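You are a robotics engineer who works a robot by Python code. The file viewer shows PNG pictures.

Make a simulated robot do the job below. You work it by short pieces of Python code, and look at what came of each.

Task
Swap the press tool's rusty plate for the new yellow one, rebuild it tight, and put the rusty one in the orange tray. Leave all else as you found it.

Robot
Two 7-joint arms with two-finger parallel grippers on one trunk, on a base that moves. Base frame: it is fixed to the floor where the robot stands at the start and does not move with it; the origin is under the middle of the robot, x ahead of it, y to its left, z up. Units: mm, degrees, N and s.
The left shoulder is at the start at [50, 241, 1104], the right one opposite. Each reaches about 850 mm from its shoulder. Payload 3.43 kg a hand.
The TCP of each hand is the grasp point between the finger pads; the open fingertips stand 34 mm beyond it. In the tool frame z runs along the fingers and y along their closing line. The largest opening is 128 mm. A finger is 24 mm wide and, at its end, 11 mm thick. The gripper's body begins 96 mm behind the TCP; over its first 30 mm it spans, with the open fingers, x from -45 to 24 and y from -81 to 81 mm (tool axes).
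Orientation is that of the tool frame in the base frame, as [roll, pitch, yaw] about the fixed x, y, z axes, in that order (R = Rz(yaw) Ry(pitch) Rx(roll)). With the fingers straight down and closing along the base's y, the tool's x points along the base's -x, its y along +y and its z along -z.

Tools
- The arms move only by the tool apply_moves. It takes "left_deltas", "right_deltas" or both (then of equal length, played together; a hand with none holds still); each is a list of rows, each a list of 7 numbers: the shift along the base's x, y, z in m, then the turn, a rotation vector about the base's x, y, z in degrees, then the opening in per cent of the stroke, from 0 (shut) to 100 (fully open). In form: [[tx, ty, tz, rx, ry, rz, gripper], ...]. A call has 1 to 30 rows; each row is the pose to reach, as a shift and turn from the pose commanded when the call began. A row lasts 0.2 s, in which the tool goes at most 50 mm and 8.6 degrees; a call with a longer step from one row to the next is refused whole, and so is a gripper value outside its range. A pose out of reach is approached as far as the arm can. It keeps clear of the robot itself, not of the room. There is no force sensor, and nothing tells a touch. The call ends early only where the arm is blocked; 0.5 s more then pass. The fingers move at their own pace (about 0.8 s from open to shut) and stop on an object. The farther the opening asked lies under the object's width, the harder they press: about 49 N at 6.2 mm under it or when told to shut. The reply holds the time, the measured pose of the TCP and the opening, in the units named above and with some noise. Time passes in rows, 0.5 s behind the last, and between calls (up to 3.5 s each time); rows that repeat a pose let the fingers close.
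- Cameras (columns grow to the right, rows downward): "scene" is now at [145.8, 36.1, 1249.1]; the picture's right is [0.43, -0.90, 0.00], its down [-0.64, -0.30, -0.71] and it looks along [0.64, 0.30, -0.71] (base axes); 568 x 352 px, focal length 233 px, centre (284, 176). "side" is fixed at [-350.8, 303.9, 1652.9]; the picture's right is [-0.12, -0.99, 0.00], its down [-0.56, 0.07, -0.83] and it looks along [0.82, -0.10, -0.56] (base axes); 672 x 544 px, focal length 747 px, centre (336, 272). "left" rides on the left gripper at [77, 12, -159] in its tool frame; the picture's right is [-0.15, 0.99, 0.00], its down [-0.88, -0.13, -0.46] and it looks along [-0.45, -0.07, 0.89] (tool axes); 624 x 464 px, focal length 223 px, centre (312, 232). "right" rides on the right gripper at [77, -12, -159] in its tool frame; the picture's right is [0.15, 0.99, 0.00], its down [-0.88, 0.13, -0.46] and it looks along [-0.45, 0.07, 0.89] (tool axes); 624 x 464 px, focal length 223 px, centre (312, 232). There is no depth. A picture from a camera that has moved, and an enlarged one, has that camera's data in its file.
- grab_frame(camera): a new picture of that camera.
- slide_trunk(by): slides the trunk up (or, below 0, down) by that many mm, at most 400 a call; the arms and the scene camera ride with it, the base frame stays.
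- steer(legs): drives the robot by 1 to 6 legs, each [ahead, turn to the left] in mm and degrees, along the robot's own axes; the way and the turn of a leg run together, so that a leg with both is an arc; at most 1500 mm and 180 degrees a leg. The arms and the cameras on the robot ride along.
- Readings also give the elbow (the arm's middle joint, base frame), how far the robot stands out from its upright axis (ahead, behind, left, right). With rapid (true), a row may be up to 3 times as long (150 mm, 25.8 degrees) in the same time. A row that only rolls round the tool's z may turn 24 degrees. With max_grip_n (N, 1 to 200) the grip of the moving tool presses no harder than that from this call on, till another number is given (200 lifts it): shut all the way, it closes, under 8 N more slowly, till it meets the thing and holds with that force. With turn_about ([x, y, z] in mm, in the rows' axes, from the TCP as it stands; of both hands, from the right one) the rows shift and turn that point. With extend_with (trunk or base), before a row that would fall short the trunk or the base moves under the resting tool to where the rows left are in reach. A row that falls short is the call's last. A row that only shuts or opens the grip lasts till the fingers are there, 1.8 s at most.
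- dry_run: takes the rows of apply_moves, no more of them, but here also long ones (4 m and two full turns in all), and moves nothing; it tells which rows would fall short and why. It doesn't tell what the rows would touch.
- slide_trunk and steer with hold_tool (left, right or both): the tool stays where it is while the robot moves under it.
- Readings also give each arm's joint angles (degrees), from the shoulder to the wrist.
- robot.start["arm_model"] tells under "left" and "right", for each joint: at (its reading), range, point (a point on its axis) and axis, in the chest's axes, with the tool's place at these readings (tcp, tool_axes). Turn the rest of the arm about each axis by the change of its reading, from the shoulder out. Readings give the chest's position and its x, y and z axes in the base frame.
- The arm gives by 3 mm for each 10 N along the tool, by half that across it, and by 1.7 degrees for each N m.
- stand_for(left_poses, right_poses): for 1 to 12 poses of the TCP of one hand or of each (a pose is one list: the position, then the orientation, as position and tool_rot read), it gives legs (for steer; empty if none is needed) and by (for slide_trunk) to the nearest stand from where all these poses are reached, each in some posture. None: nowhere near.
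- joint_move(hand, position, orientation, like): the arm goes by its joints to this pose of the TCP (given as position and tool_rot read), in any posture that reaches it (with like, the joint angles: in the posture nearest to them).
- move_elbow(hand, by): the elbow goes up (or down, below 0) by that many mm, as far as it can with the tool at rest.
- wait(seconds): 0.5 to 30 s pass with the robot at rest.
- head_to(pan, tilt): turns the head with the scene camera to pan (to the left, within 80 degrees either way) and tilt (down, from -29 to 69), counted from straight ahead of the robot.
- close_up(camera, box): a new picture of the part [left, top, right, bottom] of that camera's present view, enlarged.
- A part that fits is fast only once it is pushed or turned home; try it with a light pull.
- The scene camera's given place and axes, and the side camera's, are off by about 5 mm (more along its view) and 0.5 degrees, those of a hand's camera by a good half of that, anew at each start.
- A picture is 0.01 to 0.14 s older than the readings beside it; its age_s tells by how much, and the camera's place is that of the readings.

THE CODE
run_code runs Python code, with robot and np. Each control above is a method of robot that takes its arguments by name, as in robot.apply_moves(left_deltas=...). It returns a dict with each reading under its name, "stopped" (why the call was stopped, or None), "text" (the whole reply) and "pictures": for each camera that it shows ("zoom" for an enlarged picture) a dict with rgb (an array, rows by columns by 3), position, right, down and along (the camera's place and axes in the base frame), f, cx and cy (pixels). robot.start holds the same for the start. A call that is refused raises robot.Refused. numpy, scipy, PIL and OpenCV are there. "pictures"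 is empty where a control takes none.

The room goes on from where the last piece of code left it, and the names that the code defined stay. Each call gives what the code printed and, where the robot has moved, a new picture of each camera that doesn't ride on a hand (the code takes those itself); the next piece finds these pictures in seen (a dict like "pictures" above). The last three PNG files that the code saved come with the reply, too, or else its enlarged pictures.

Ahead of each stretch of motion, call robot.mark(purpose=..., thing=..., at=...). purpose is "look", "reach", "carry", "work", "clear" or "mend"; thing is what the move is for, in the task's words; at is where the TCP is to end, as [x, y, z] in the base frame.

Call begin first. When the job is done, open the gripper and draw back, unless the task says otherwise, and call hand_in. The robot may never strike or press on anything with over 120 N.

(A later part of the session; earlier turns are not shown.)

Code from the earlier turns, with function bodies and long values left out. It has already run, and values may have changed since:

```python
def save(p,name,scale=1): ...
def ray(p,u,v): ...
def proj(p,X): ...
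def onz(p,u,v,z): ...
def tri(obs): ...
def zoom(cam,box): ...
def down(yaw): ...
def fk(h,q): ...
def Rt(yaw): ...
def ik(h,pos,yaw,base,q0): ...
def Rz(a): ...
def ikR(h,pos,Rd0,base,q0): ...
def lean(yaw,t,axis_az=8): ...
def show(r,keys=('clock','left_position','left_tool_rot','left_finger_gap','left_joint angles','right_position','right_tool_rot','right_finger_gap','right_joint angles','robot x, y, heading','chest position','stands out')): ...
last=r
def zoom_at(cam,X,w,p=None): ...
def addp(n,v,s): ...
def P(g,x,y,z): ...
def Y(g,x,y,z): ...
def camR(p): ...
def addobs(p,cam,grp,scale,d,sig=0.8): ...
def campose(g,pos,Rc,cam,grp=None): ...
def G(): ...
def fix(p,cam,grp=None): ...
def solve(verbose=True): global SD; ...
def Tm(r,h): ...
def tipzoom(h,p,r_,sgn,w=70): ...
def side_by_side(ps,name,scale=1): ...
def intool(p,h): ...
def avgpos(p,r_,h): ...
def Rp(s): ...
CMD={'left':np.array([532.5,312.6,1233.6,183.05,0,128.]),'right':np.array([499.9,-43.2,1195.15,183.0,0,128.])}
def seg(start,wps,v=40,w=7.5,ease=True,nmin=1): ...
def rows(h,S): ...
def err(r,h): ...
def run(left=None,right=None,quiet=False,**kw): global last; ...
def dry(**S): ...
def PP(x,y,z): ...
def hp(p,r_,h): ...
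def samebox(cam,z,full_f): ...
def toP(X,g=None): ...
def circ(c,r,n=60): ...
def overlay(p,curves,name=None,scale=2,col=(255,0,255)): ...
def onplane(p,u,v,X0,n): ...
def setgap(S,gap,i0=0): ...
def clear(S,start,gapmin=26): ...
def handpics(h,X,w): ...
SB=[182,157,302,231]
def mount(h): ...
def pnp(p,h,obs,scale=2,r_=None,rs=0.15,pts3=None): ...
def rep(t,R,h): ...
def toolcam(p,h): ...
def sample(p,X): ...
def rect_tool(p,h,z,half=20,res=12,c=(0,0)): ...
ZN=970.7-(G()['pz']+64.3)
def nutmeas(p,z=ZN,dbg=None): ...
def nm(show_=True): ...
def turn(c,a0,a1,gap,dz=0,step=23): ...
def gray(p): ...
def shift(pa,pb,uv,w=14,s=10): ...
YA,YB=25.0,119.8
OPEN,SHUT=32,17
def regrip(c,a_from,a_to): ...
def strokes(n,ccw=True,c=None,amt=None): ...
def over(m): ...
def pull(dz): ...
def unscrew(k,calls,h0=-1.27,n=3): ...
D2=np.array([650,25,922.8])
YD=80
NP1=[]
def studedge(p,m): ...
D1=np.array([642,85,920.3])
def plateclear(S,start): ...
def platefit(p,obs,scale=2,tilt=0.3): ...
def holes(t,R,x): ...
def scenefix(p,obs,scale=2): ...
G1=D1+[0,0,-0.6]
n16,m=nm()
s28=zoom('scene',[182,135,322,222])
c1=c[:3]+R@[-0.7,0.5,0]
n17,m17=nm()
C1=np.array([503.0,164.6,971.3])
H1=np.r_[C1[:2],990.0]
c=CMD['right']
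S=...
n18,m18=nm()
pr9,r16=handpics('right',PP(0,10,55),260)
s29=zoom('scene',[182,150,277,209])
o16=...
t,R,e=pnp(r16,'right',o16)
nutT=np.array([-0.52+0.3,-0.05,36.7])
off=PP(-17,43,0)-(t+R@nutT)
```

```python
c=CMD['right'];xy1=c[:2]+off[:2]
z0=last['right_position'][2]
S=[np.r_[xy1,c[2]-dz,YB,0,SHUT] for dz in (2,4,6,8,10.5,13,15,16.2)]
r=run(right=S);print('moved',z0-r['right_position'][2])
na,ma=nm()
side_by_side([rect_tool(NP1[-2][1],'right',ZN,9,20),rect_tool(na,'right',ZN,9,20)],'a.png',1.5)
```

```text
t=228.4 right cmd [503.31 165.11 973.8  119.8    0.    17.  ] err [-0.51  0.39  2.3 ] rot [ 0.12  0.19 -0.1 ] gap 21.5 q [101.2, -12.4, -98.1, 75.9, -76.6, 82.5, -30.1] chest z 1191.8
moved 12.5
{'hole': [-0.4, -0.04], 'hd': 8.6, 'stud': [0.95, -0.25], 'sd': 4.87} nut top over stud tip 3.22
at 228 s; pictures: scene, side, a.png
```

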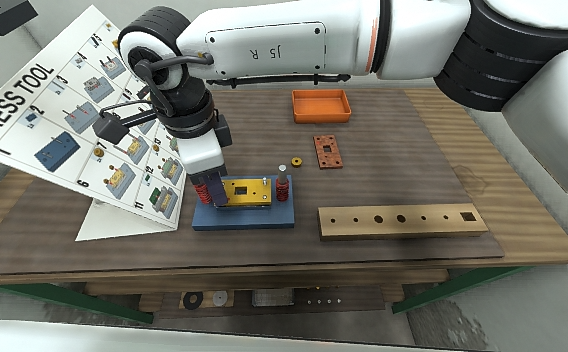

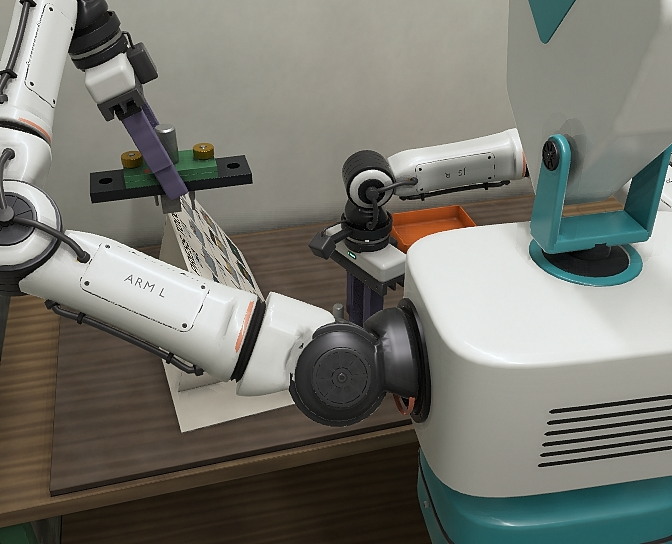

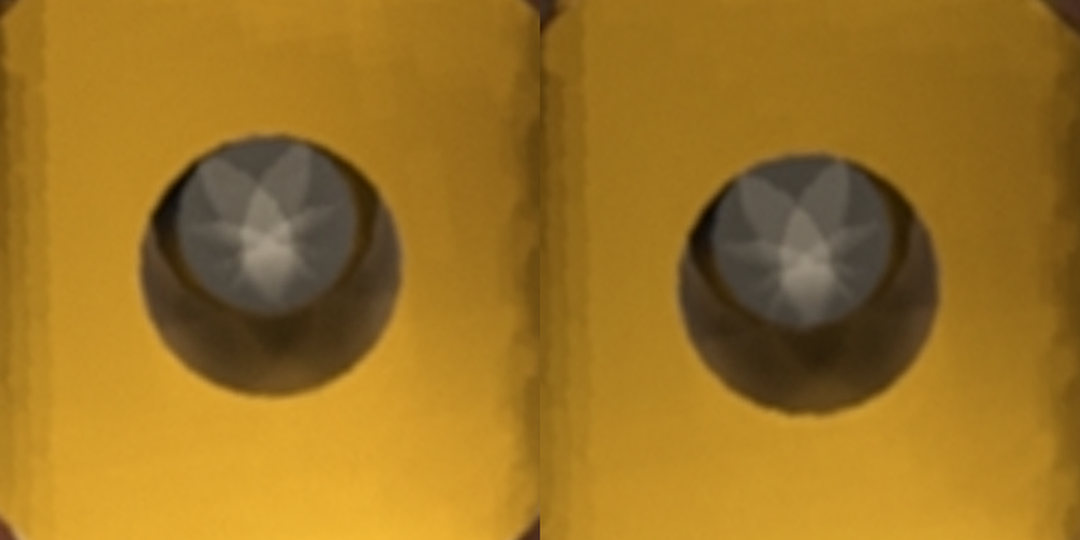

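```python
robot.mark(purpose='work',thing='near left nut on the yellow plate',at=[503.3,165.1,971.3])
c=CMD['right'][:3].copy()
S=turn(c,YB,YA,SHUT,step=23.8)
S+=regrip(c,YA,YB)+turn(c,YB,YA,SHUT,step=23.8)+regrip(c,YA,YB)+turn(c,YB,YA,SHUT,step=23.8)
r=run(right=S);TT={1:3*(YB-YA)}
nb_,mb=nm()
side_by_side([rect_tool(na,'right',ZN,9,20),rect_tool(nb_,'right',ZN,9,20)],'a.png',1.5)
```

```text
t=235.7 right cmd [503.31 165.11 973.8   25.     0.    17.  ] err [-0.91  0.19 -1.  ] rot [ 0.13 -0.05 -0.4 ] gap 21.5 q [105.9, -13.3, -104.0, 76.2, -70.3, 77.0, 63.6] chest z 1192.5
{'hole': [-1.29, 0.11], 'hd': 8.46, 'stud': [-0.11, -0.06], 'sd': 6.14} nut top over stud tip 2.81
at 236 s; pictures: scene, side, a.png
```

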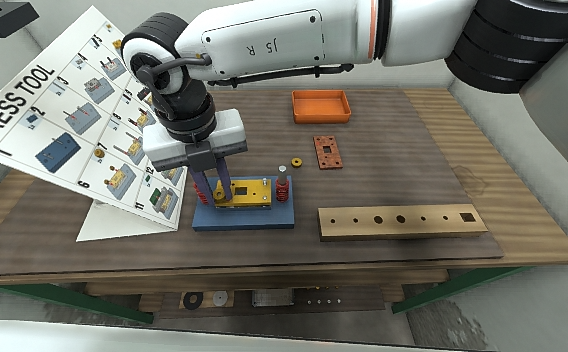

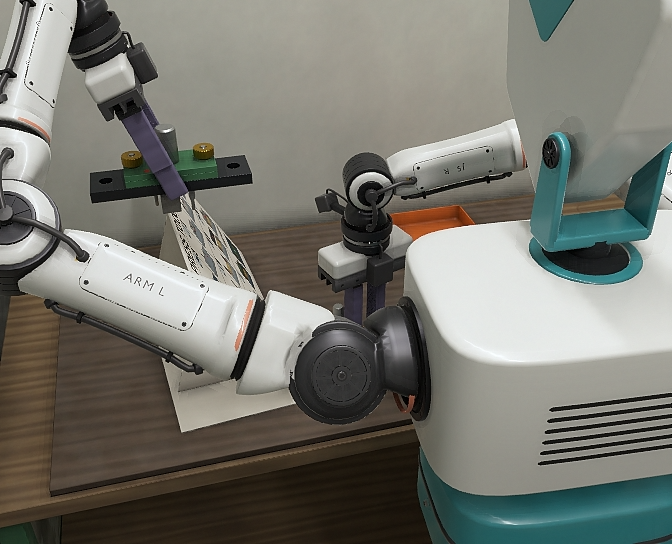

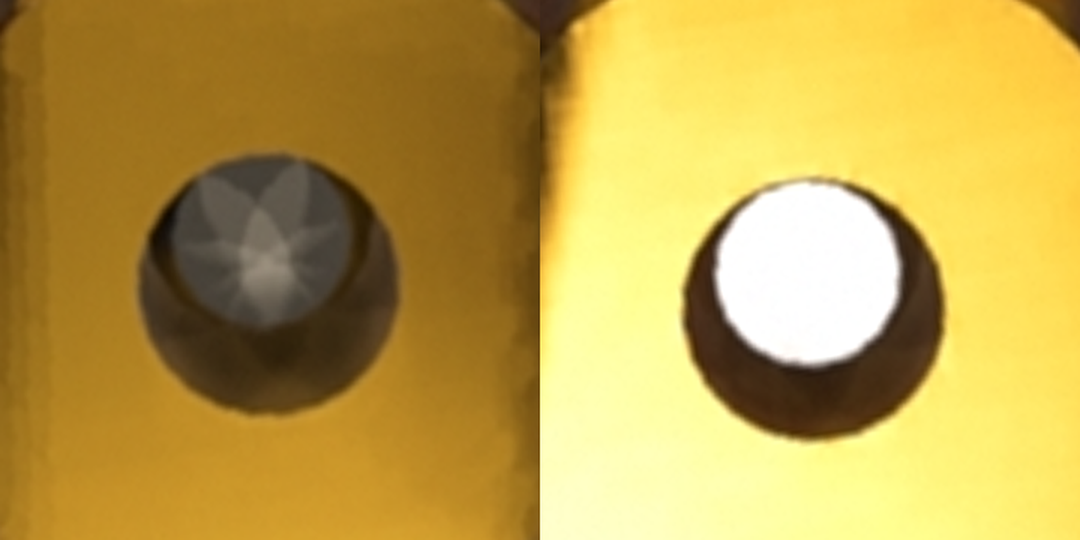

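```python
def screw(k,plan,dz=-0.8):
    for n in plan:
        if dz: run(right=[CMD['right']+[0,0,dz*n/3,0,0,0]],quiet=True)
        r=run(right=strokes(n,ccw=False),quiet=True);TT[k]+=n*(YB-YA)
        p,m=nm(False)
        print(f"t={r['clock']} turned {TT[k]:.0f} seen {over(m):.2f} hole {m['hole']} sd {m['sd']:.2f} err {err(r,'right')} gap {r['right_finger_gap']}")
        if r['stopped']: break
    return p,m
nc,mc=screw(1,[3,3,3])
s30=zoom('scene',SB);save(s30,'c.png',1.7)
side_by_side([rect_tool(NP1[0][1],'right',ZN),rect_tool(nc,'right',ZN)],'a.png',1.3)
```

```text
t=246.5 turned 569 seen 1.92 hole [-1.18  0.14] sd 6.19 err (array([-0.61,  1.19, -2.  ]), array([ 0.13, -0.05, -0.2 ])) gap 21.5
t=256.9 turned 853 seen 1.09 hole [-1.15  0.09] sd 6.22 err (array([-0.51,  1.29, -1.7 ]), array([-0.04,  0.09, -0.1 ])) gap 21.5
t=267.5 turned 1138 seen 0.14 hole [-1.25  0.06] sd 6.27 err (array([ 0.09,  0.09, -0.9 ]), array([ 0.14,  0.18, -0.1 ])) gap 21.5
at 268 s; pictures: scene, side, c.png, a.png
```

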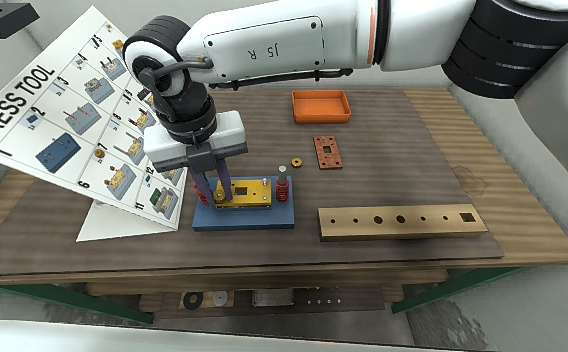

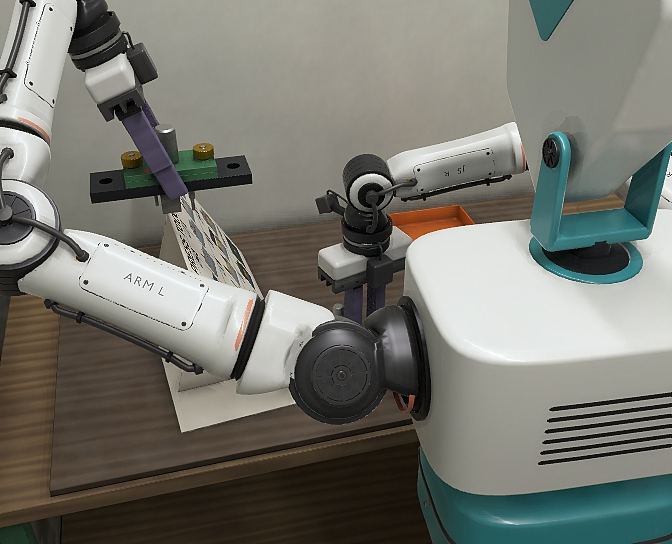

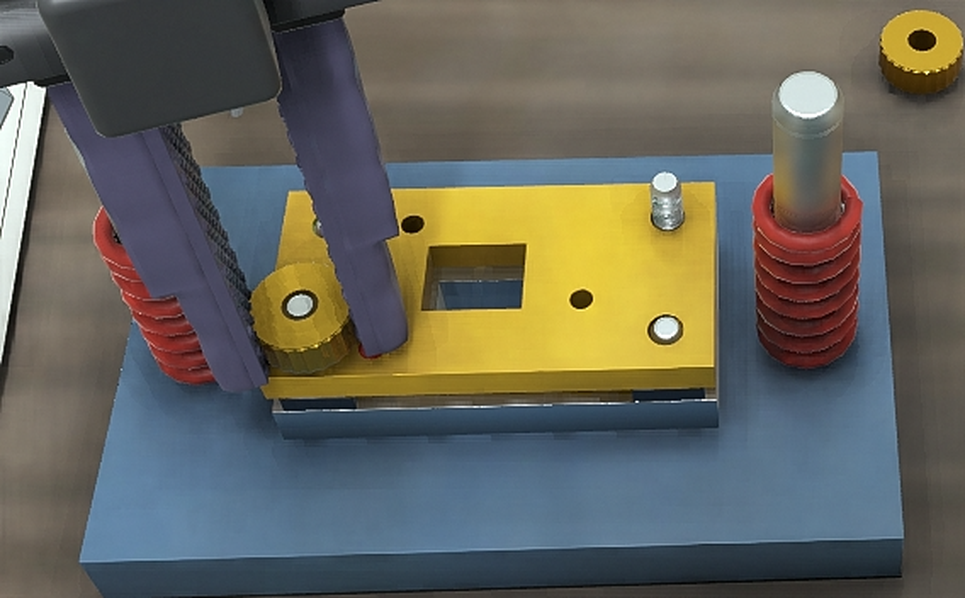

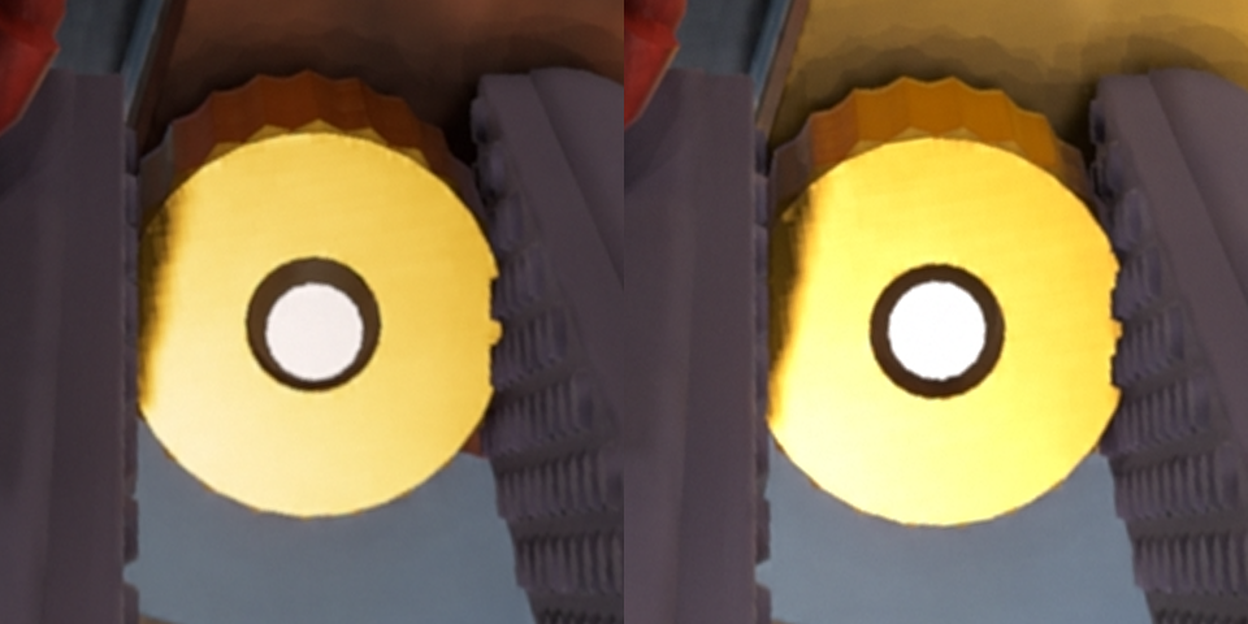

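```python
run(right=[CMD['right']+[0.1,-0.4,0,0,0,0]],quiet=True)
nd,md=screw(1,[3],dz=0)
s31=zoom('scene',SB)
print([shift(s30,s31,uv) for uv in [(48,328),(530,316),(474,56),(540,30)]])
side_by_side([rect_tool(NP1[0][1],'right',ZN),rect_tool(nd,'right',ZN)],'a.png',1.3)
```

```text
t=277.8 turned 1422 seen -0.79 hole [-0.21  0.03] sd 6.26 err (array([-0.81, -0.21, -1.6 ]), array([ 0.09,  0.04, -0.2 ])) gap 21.5
[array([-1.14, -2.05,  0.99]), array([ 0.15, -2.08,  0.99]), array([ 0.07, -2.98,  0.99]), array([ 0.17, -2.23,  0.95])]
at 278 s; pictures: scene, side, a.png
```

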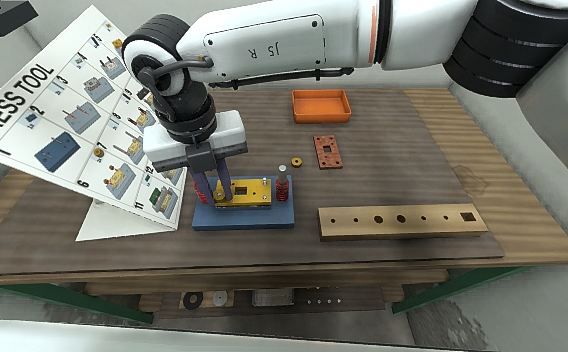

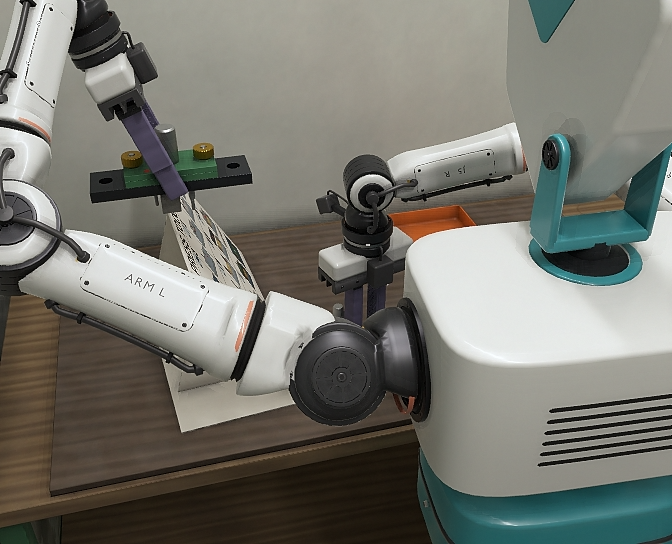

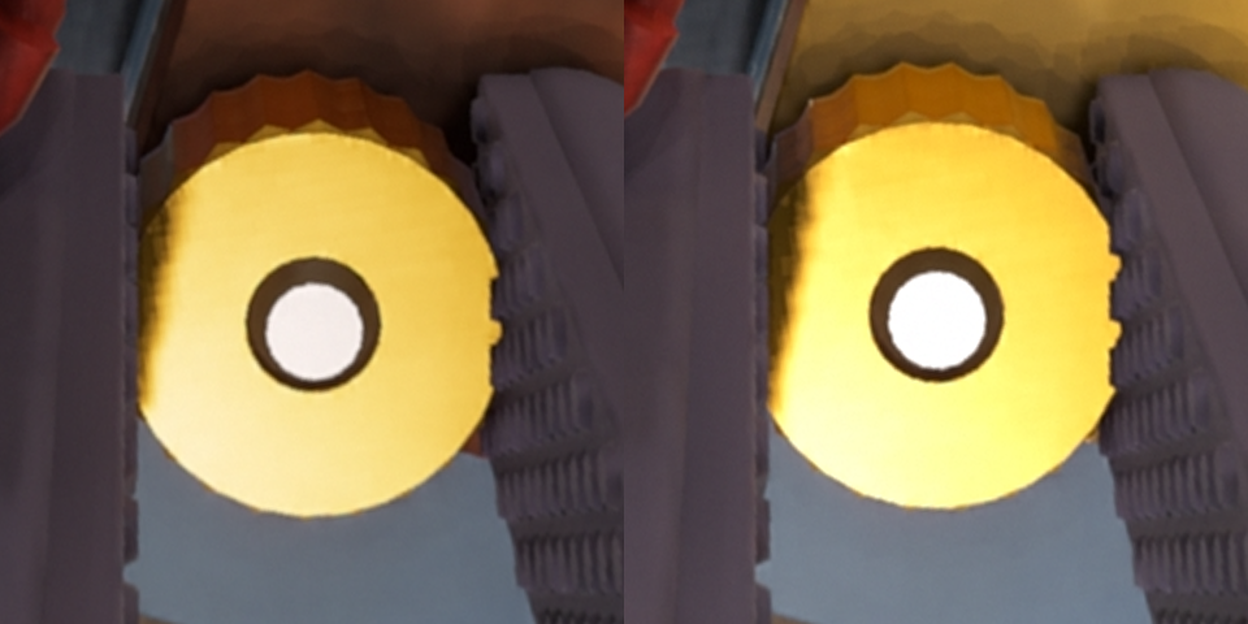

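```python
def knurl(p,m):
    # brightness along the silhouette ring of the knurls' lower end, as a phase
    q=toolcam(p,'right');a=np.radians(np.arange(-45,45,0.5));out=[]
    for dz,rs in ((1.2,np.arange(12.3,13.3,0.2)),(9.5,np.arange(12.3,13.4,0.2))):
        X=np.array([[[m['hole'][0]+r_*np.cos(t),m['hole'][1]+r_*np.sin(t),ZN+dz] for t in a] for r_ in rs])
        v=sample(q,X).astype(float)[...,:2].sum(-1).mean(0);v=v-np.polyval(np.polyfit(a,v,4),a)
        z=np.sum(v*np.hanning(len(a))*np.exp(-1j*24*a));out.append((round(np.degrees(np.angle(z))/24,1),round(abs(z)/len(a),1)))
    return out
def step(S,label=''):
    r=run(right=S,quiet=True);p,m=nm(False);s=zoom('scene',SB)
    a_,b_=shift(s31,s,(48,328)),shift(s31,s,(530,316))
    print(f"{label} t={r['clock']} yaw {CMD['right'][3]:.1f} lag {err(r,'right')[1][2]:.2f} seen {over(m):.2f} hole {m['hole']} knurl {knurl(p,m)} base turn {np.degrees((a_[1]-b_[1])/482/0.85):.2f} gap {r['right_finger_gap']} {r['stopped']}")
    return p,m,err(r,'right')[1][2]
c=CMD['right'][:3].copy();KP=[]
KP.append(step(regrip(c,YA,YB)+turn(c,YB,YB-47.4,SHUT,step=23.8)))
for a in (YB-71,YA):
    if KP[-1][2]>1.0: break
    KP.append(step(turn(c,CMD['right'][3],a,SHUT,step=12)))
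side_by_side([rect_tool(k[0],'right',ZN) for k in KP],'a.png',1.2)
```

```text
t=281.1 yaw 72.4 lag 0.00 seen -1.13 hole [0.   0.05] knurl [(np.float64(5.1), np.float64(3.2)), (np.float64(5.2), np.float64(1.4))] base turn -0.01 gap 21.5 None
 t=281.9 yaw 48.8 lag -0.20 seen -1.18 hole [-0.01 -0.03] knurl [(np.float64(3.8), np.float64(2.5)), (np.float64(5.3), np.float64(4.1))] base turn -0.03 gap 21.5 None
 t=282.8 yaw 25.0 lag 0.10 seen -1.10 hole [-0.07  0.05] knurl [(np.float64(5.0), np.float64(1.8)), (np.float64(6.3), np.float64(4.3))] base turn -0.02 gap 21.5 None
at 283 s; pictures: scene, side, a.png
```

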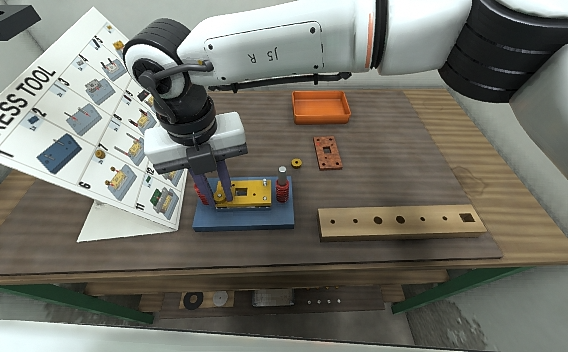

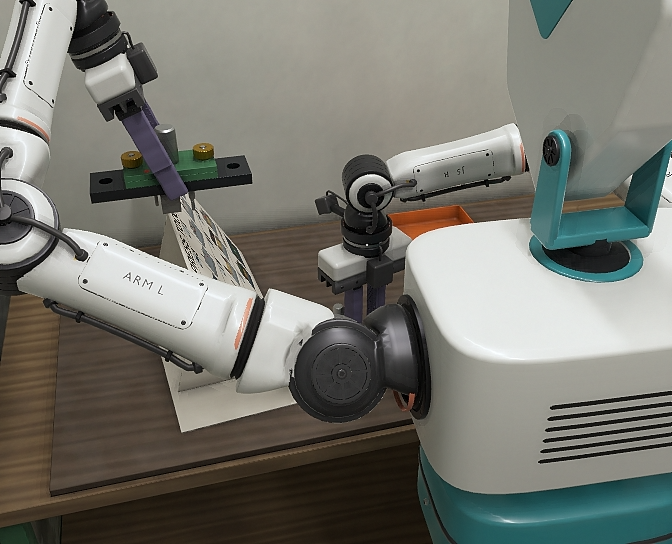

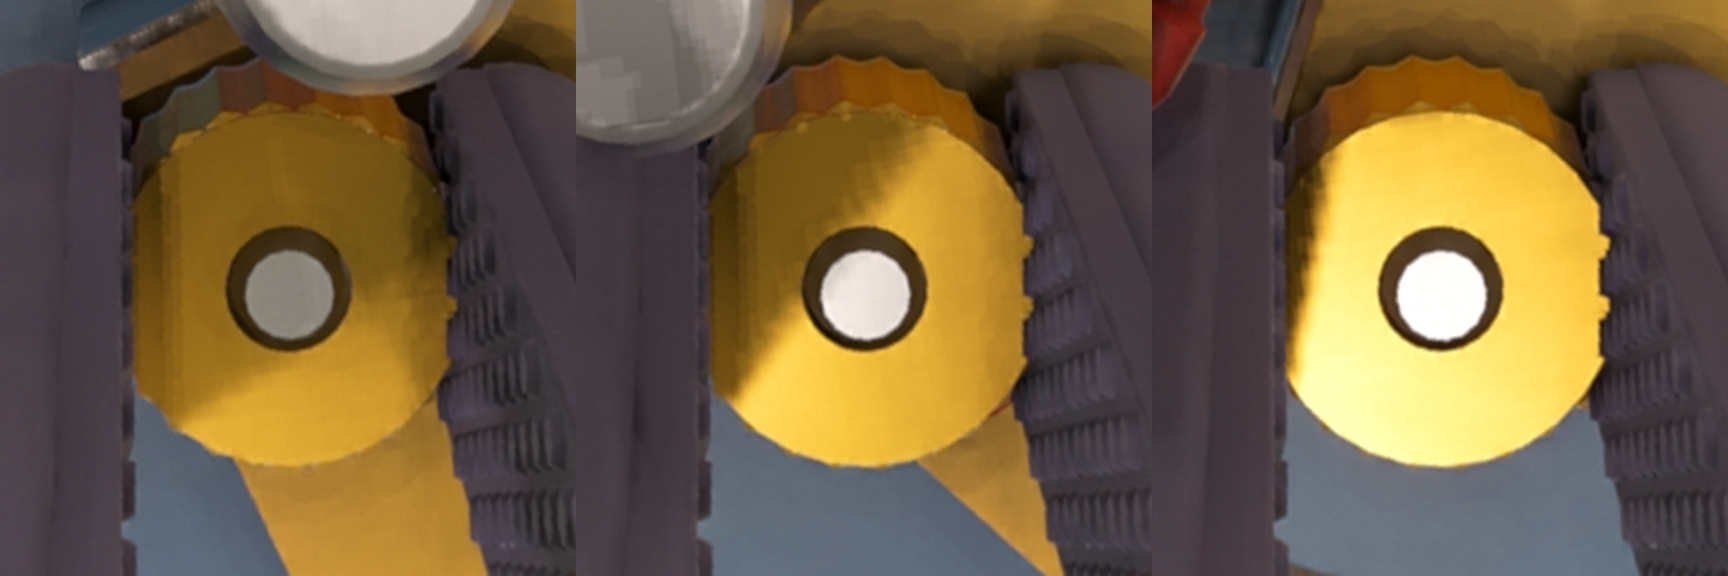

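```python
TT[1]+=YB-YA
KP=[step(regrip(c,YA,YB))]
for a in (YB-10,YB-20):
    KP.append(step(turn(c,CMD['right'][3],a,SHUT,step=6)))
    if KP[-1][2]>1.2: break
side_by_side([rect_tool(k[0],'right',ZN) for k in KP],'a.png',1.2)
```

```text
t=285.0 yaw 119.8 lag -0.20 seen -1.20 hole [ 0.58 -0.03] knurl [(np.float64(2.1), np.float64(5.1)), (np.float64(2.5), np.float64(2.9))] base turn -0.02 gap 22.0 None
 t=285.8 yaw 109.8 lag 0.30 seen -1.25 hole [ 0.21 -0.02] knurl [(np.float64(7.0), np.float64(5.3)), (np.float64(6.6), np.float64(3.0))] base turn -0.02 gap 21.7 None
 t=286.7 yaw 99.8 lag 0.60 seen -1.29 hole [ 0.28 -0.04] knurl [(np.float64(-6.2), np.float64(4.3)), (np.float64(-5.8), np.float64(3.0))] base turn -0.02 gap 21.7 None
at 287 s; pictures: scene, side, a.png
```

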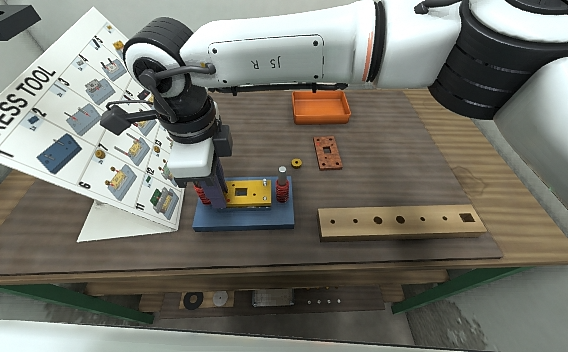

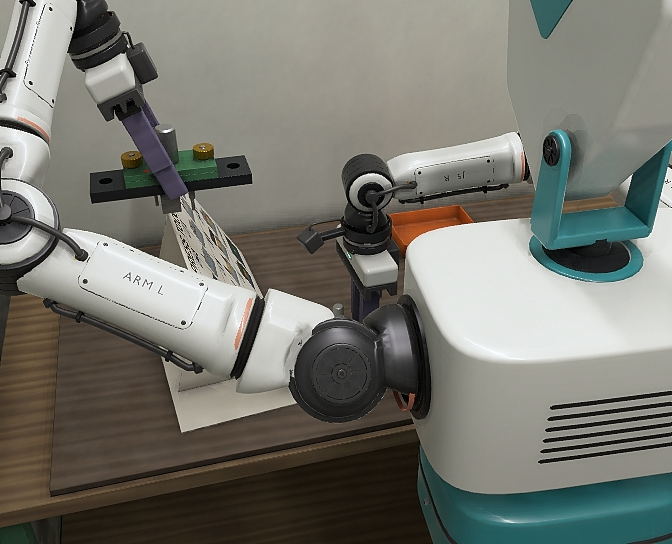

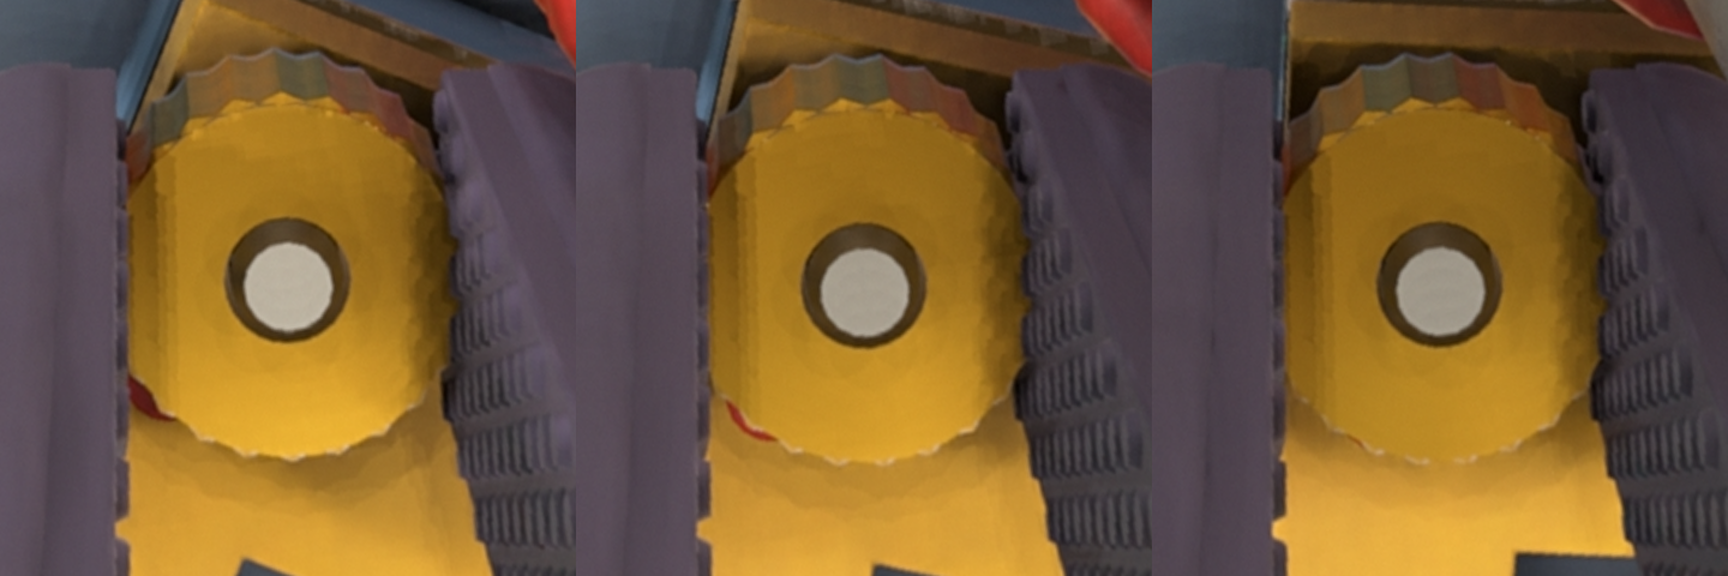

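```python
def ph(k): 
    v=knurl(k[0],k[1]);z=sum(a*np.exp(1j*np.radians(p*24)) for p,a in v);return np.degrees(np.angle(z))/24
for i in range(3):
    KP.append(step(turn(c,CMD['right'][3],CMD['right'][3]-10,SHUT,step=6)))
    slip=(ph(KP[-1])-ph(KP[-2])+2.5)%15-2.5;print('slip',slip)
    if slip>8.5 or KP[-1][2]>2.2: break
side_by_side([rect_tool(k[0],'right',ZN) for k in KP[-3:]],'a.png',1.2)
```

```text
t=287.5 yaw 89.8 lag 0.70 seen -1.32 hole [0.25 0.02] knurl [(np.float64(-4.3), np.float64(3.8)), (np.float64(-3.7), np.float64(2.8))] base turn -0.02 gap 22.1 None
slip 1.9900075851195727
 t=288.4 yaw 79.8 lag 0.60 seen -1.25 hole [ 0.29 -0.04] knurl [(np.float64(5.4), np.float64(4.0)), (np.float64(5.8), np.float64(3.3))] base turn -0.02 gap 23.1 None
slip 9.626467090921338
at 288 s; pictures: scene, side, a.png
```

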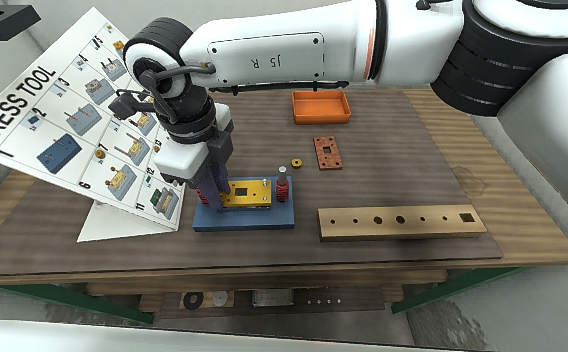

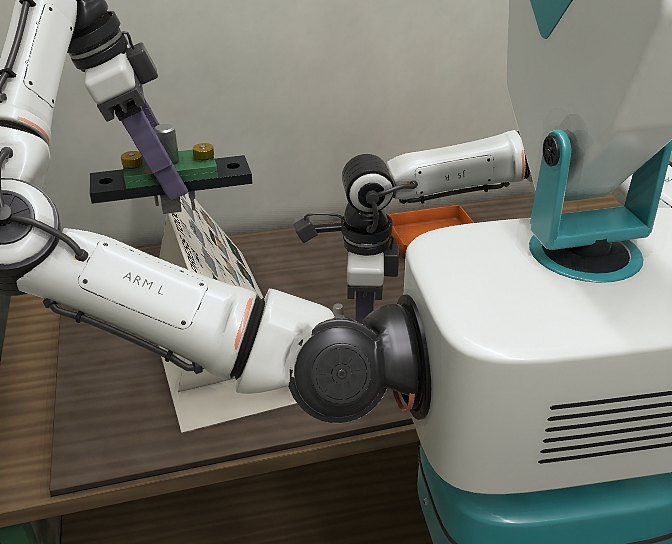

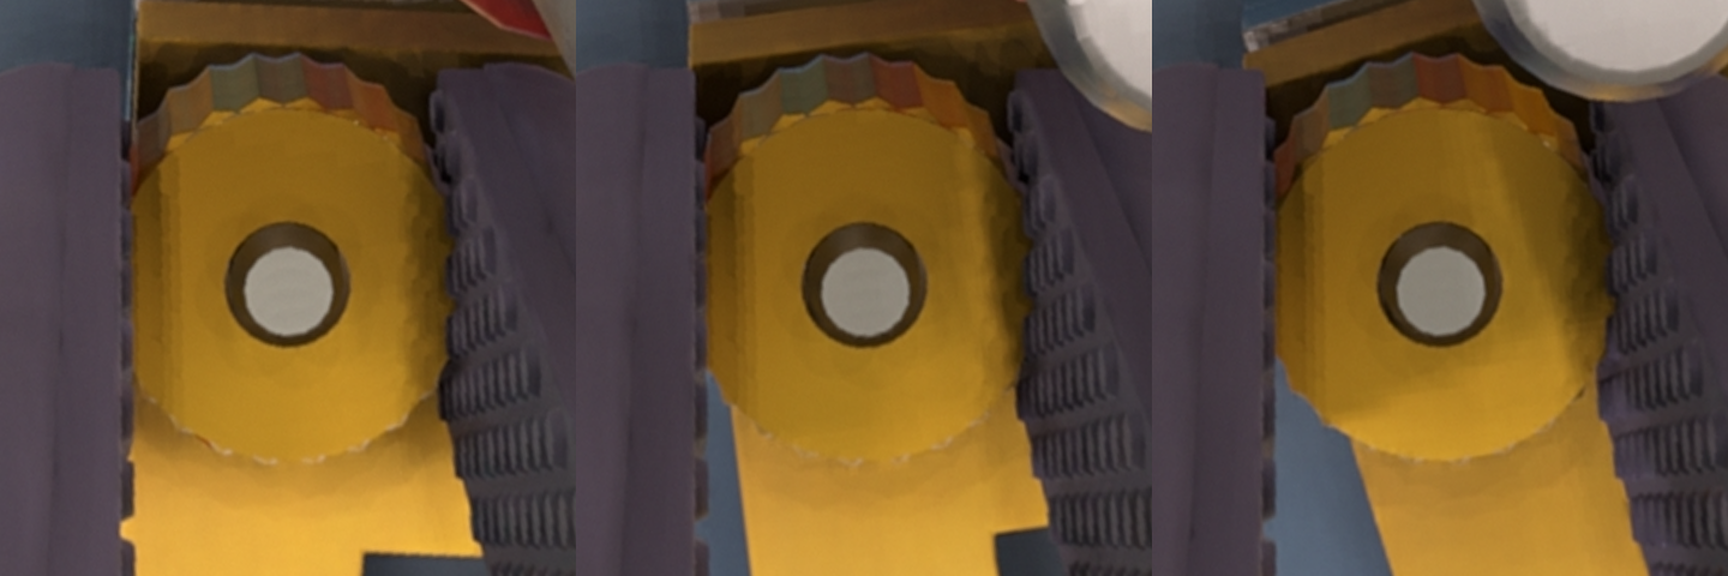

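```python
robot.mark(purpose='clear',thing='near left nut',at=[520,155,1005])
c=CMD['right']
r=run(right=[np.r_[c[:5],36]],quiet=True)
nt1,mt1=nm()
G2=np.array([D2[0]+0.3,D2[1]-0.2,919.7])
robot.mark(purpose='reach',thing='far right nut',at=[float(x) for x in G2])
c=CMD['right']
S=[c+[0,0,9,0,0,0]]
S+=seg(S[-1],[[508,162,1000,YD,0,36],[550,140,1012,YD,0,36],[615,80,995,YD,0,36],[647,30,950,YD,0,36],[*G2,YD,0,36]],v=34)
print(len(S),clear(S,c,22));print(np.array(S).round().tolist())
if clear(S,c,22)>3:
    r=run(right=S)
    n19,m=nm()
    s32=zoom('scene',[182,135,322,222]);save(s32,'c.png',2);save(dict(rgb=rect_tool(n19,'right',ZN,24)),'a.png')
```

```text
{'hole': [0.55, -0.2], 'hd': 8.61, 'stud': [0.05, -0.09], 'sd': 6.15} nut top over stud tip -1.20
11 17.8
[[503.0, 165.0, 980.0, 80.0, 0.0, 36.0], [506.0, 163.0, 994.0, 80.0, 0.0, 36.0], [521.0, 156.0, 1007.0, 80.0, 0.0, 36.0], [551.0, 140.0, 1012.0, 80.0, 0.0, 36.0], [575.0, 121.0, 1009.0, 80.0, 0.0, 36.0], [598.0, 99.0, 1003.0, 80.0, 0.0, 36.0], [617.0, 77.0, 994.0, 80.0, 0.0, 36.0], [634.0, 53.0, 978.0, 80.0, 0.0, 36.0], [645.0, 33.0, 956.0, 80.0, 0.0, 36.0], [650.0, 26.0, 933.0, 80.0, 0.0, 36.0], [650.0, 25.0, 920.0, 80.0, 0.0, 36.0]]
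t=292.1 right cmd [650.3  24.8 919.7  80.    0.   36. ] err [-1.7 -0.9 -1.6] rot [-0.08  0.12 -0.2 ] gap 35.9 q [92.9, 6.3, -102.6, 68.7, -82.7, 79.8, -15.5] chest z 1195.7
{'hole': [-0.13, 0.02], 'hd': 8.31, 'stud': [-1.29, 0.23], 'sd': 6.57} nut top over stud tip -2.76
at 292 s; pictures: scene, side, c.png, a.png
```

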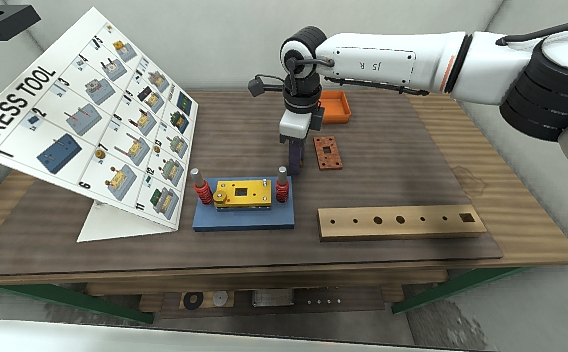

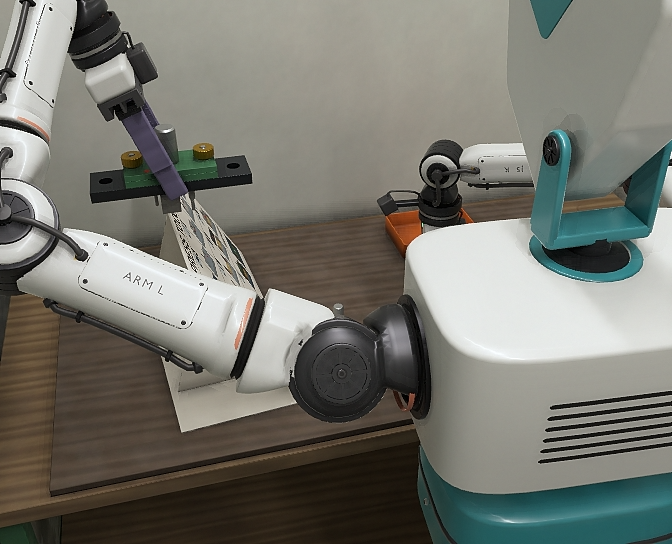

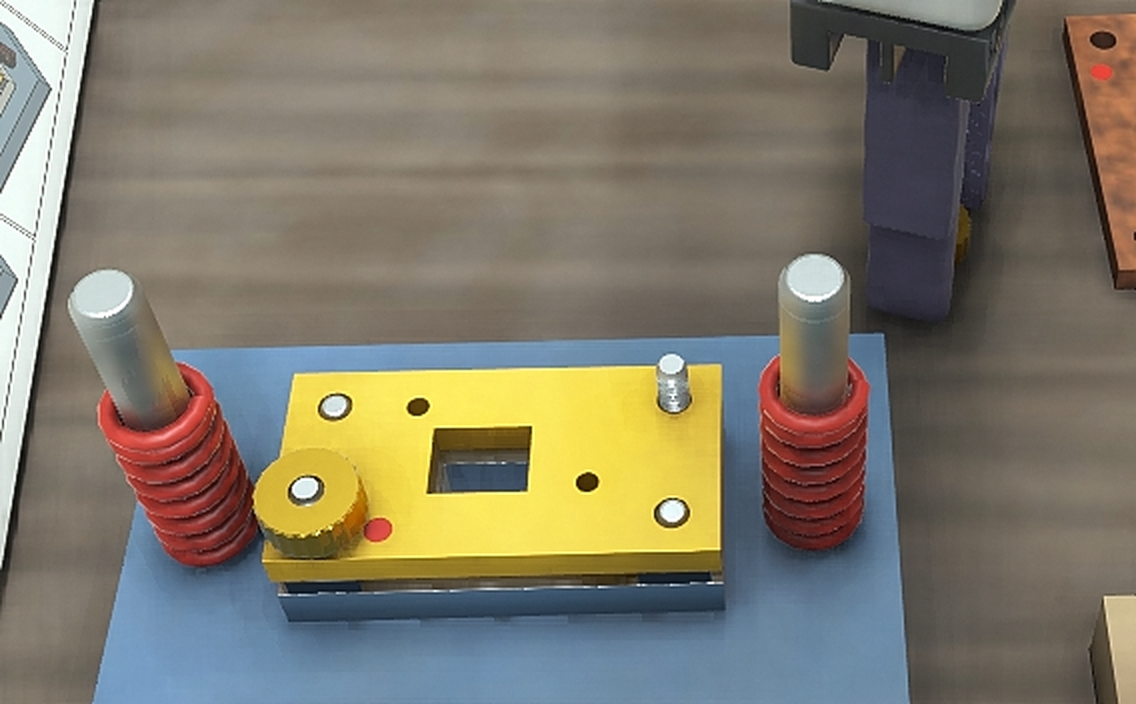

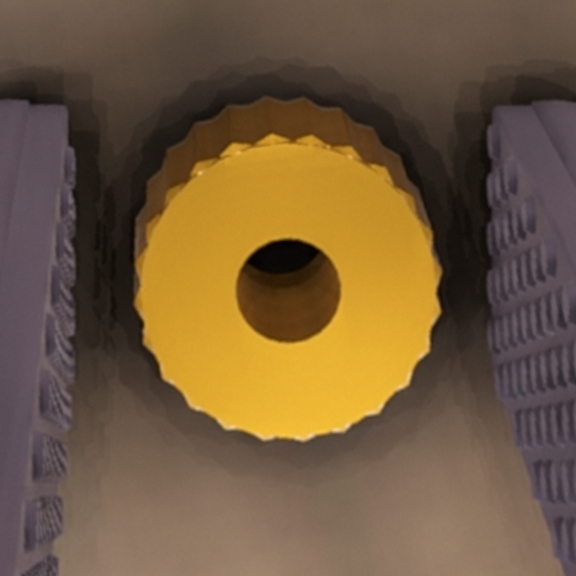

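```python
c=CMD['right']
r=run(right=[np.r_[c[:5],SHUT]],quiet=True)
n20,m20=nm()
H2=np.array([549.1,84.7,989.0])
robot.mark(purpose='carry',thing='far right nut',at=[549.1,84.7,976.0])
c=CMD['right']
S=[c+[0,0,8,0,0,0]]
S+=seg(S[-1],[[644,32,958,85,0,SHUT],[610,66,996,102,0,SHUT],[562,87,1004,117,0,SHUT],[*(H2+[0,0,4]),YB,0,SHUT]],v=30)+[np.r_[H2,YB,0,SHUT]]
print(len(S),clear(S,c,22));print(np.array(S).round().tolist())
if clear(S,c,22)>2:
    r=run(right=S)
    n21,m21=nm()
    pr10,r17=handpics('right',PP(0,0,55),280)
    save(r17,'b.png',2);side_by_side([rect_tool(n20,'right',ZN),rect_tool(n21,'right',ZN)],'a.png',1)
```

```text
{'hole': [0.49, -0.0], 'hd': 8.44, 'stud': [-0.65, 0.21], 'sd': 6.61} nut top over stud tip -2.71
10 3.1
[[650.0, 25.0, 928.0, 80.0, 0.0, 17.0], [649.0, 27.0, 939.0, 81.0, 0.0, 17.0], [643.0, 33.0, 960.0, 85.0, 0.0, 17.0], [632.0, 45.0, 979.0, 92.0, 0.0, 17.0], [617.0, 61.0, 993.0, 99.0, 0.0, 17.0], [599.0, 73.0, 999.0, 106.0, 0.0, 17.0], [576.0, 84.0, 1003.0, 113.0, 0.0, 17.0], [557.0, 87.0, 1002.0, 118.0, 0.0, 17.0], [549.0, 85.0, 993.0, 120.0, 0.0, 17.0], [549.0, 85.0, 989.0, 120.0, 0.0, 17.0]]
t=295.7 right cmd [549.1  84.7 989.  119.8   0.   17. ] err [-1.3  0.7 -0.7] rot [-0.26 -0.15 -0.1 ] gap 21.9 q [100.7, 2.2, -96.7, 84.5, -78.9, 84.9, -35.5] chest z 1192.4
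{'hole': [0.53, -0.01], 'hd': 8.54, 'stud': [0.58, 0.04], 'sd': 5.63} nut top over stud tip 0.12
at 296 s; pictures: scene, side, b.png, a.png
```

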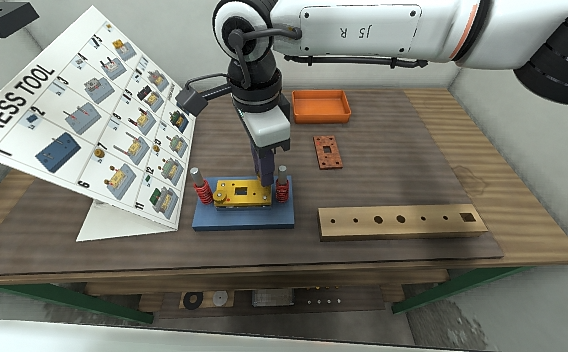

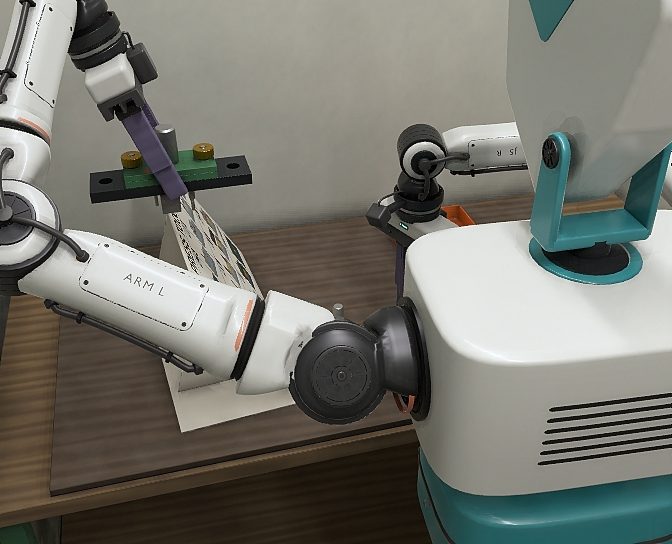

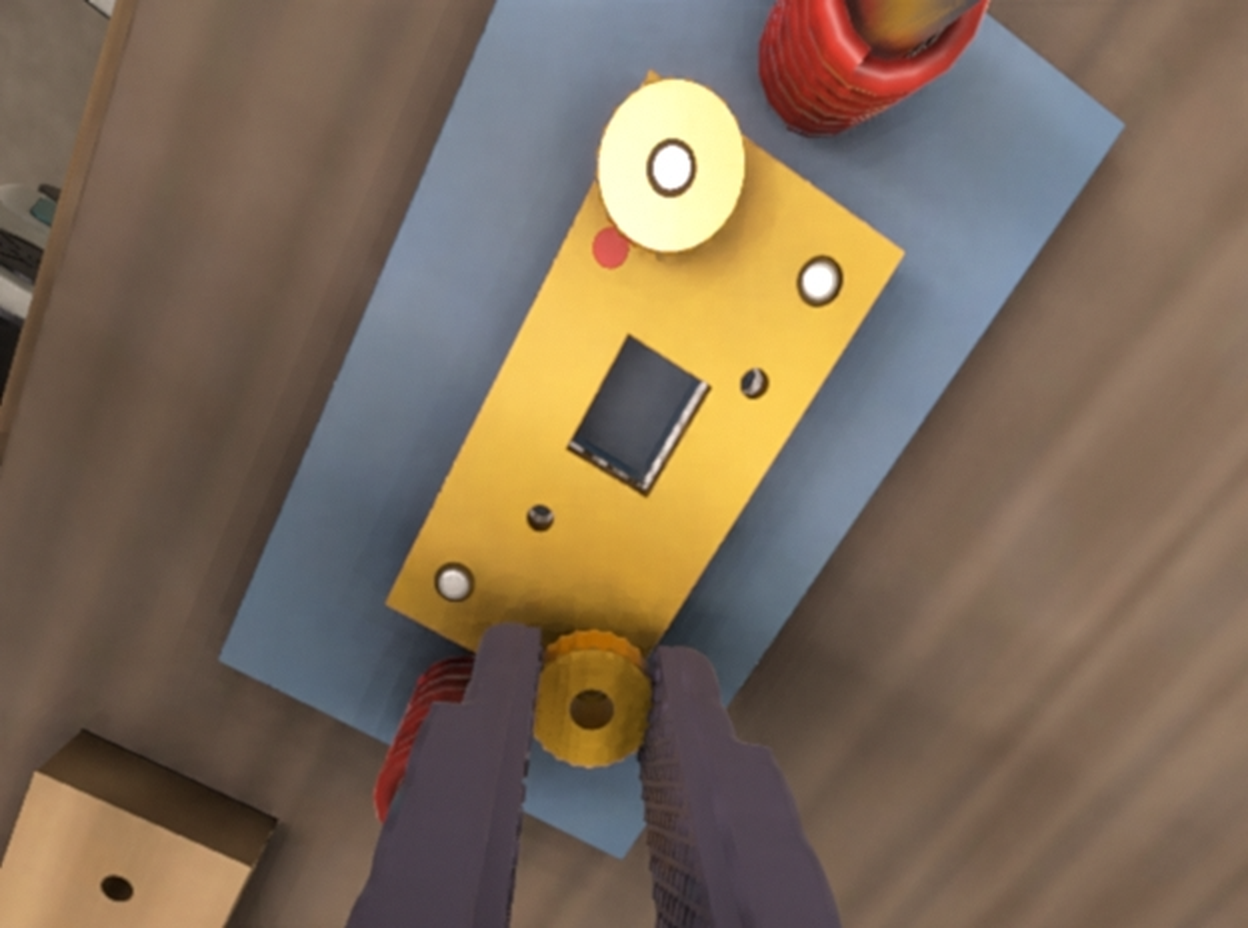

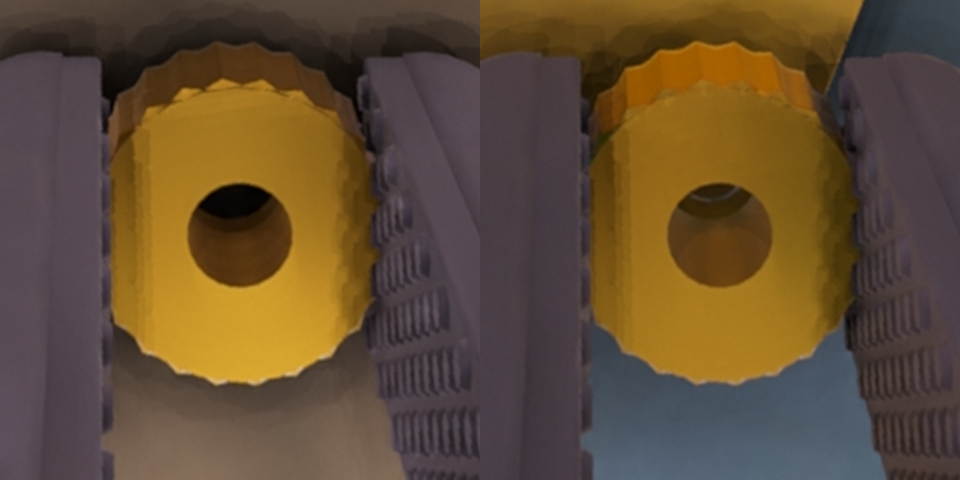

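```python
o17={'low stud':(671,167),'dowel2':(820,280),'dowel':(454,582),'base BL top':(1125,125),'base FR top':(219,659),'base BR top':(623,858),'rust BL top':(905,254),'rust FR top':(386,603)}
t,R,e=pnp(r17,'right',o17);rep(t,R,'right');print(e)
nutT=np.array([0.5+0.3,0,36.7])
d_=toP(t+R@nutT)-[17,-43,66.4];print('nut bottom off stud',d_)
off=PP(17,-43,0)-(t+R@nutT);print(off[:2])
assert np.abs(off[:2]).max()<2 and 0.3<d_[2]<6
c=CMD['right'];xy2=c[:2]+off[:2]
z0=last['right_position'][2]
S=[np.r_[xy2,c[2],YB,0,SHUT]]+[np.r_[xy2,z,YB,0,SHUT] for z in (987,985,983,980.5,978,976,974.5)]
r=run(right=S);moved=z0-r['right_position'][2];print('moved',moved)
ne,me=nm()
side_by_side([rect_tool(na,'right',ZN,9,20),rect_tool(ne,'right',ZN,9,20)],'a.png',1.5)
```

```text
seen TCP [548.19  84.82 989.53] minus cmd [-0.91  0.12  0.53] rot [-0.22 -0.16  0.04]
0.5603655089329737
nut bottom off stud [-0.34  0.55  3.65]
[ 0.41 -0.5 ]
t=297.5 right cmd [549.51  84.2  974.5  119.8    0.    17.  ] err [-1.21 -0.6   0.1 ] rot [-0.26 -0.15 -0.1 ] gap 21.9 q [99.5, 2.2, -97.6, 84.7, -80.0, 83.8, -35.4] chest z 1192.5
moved 13.699999999999932
{'hole': [0.5, 0.01], 'hd': 8.74, 'stud': [1.9, -0.24], 'sd': 4.56} nut top over stud tip 3.32
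at 298 s; pictures: scene, side, a.png
```

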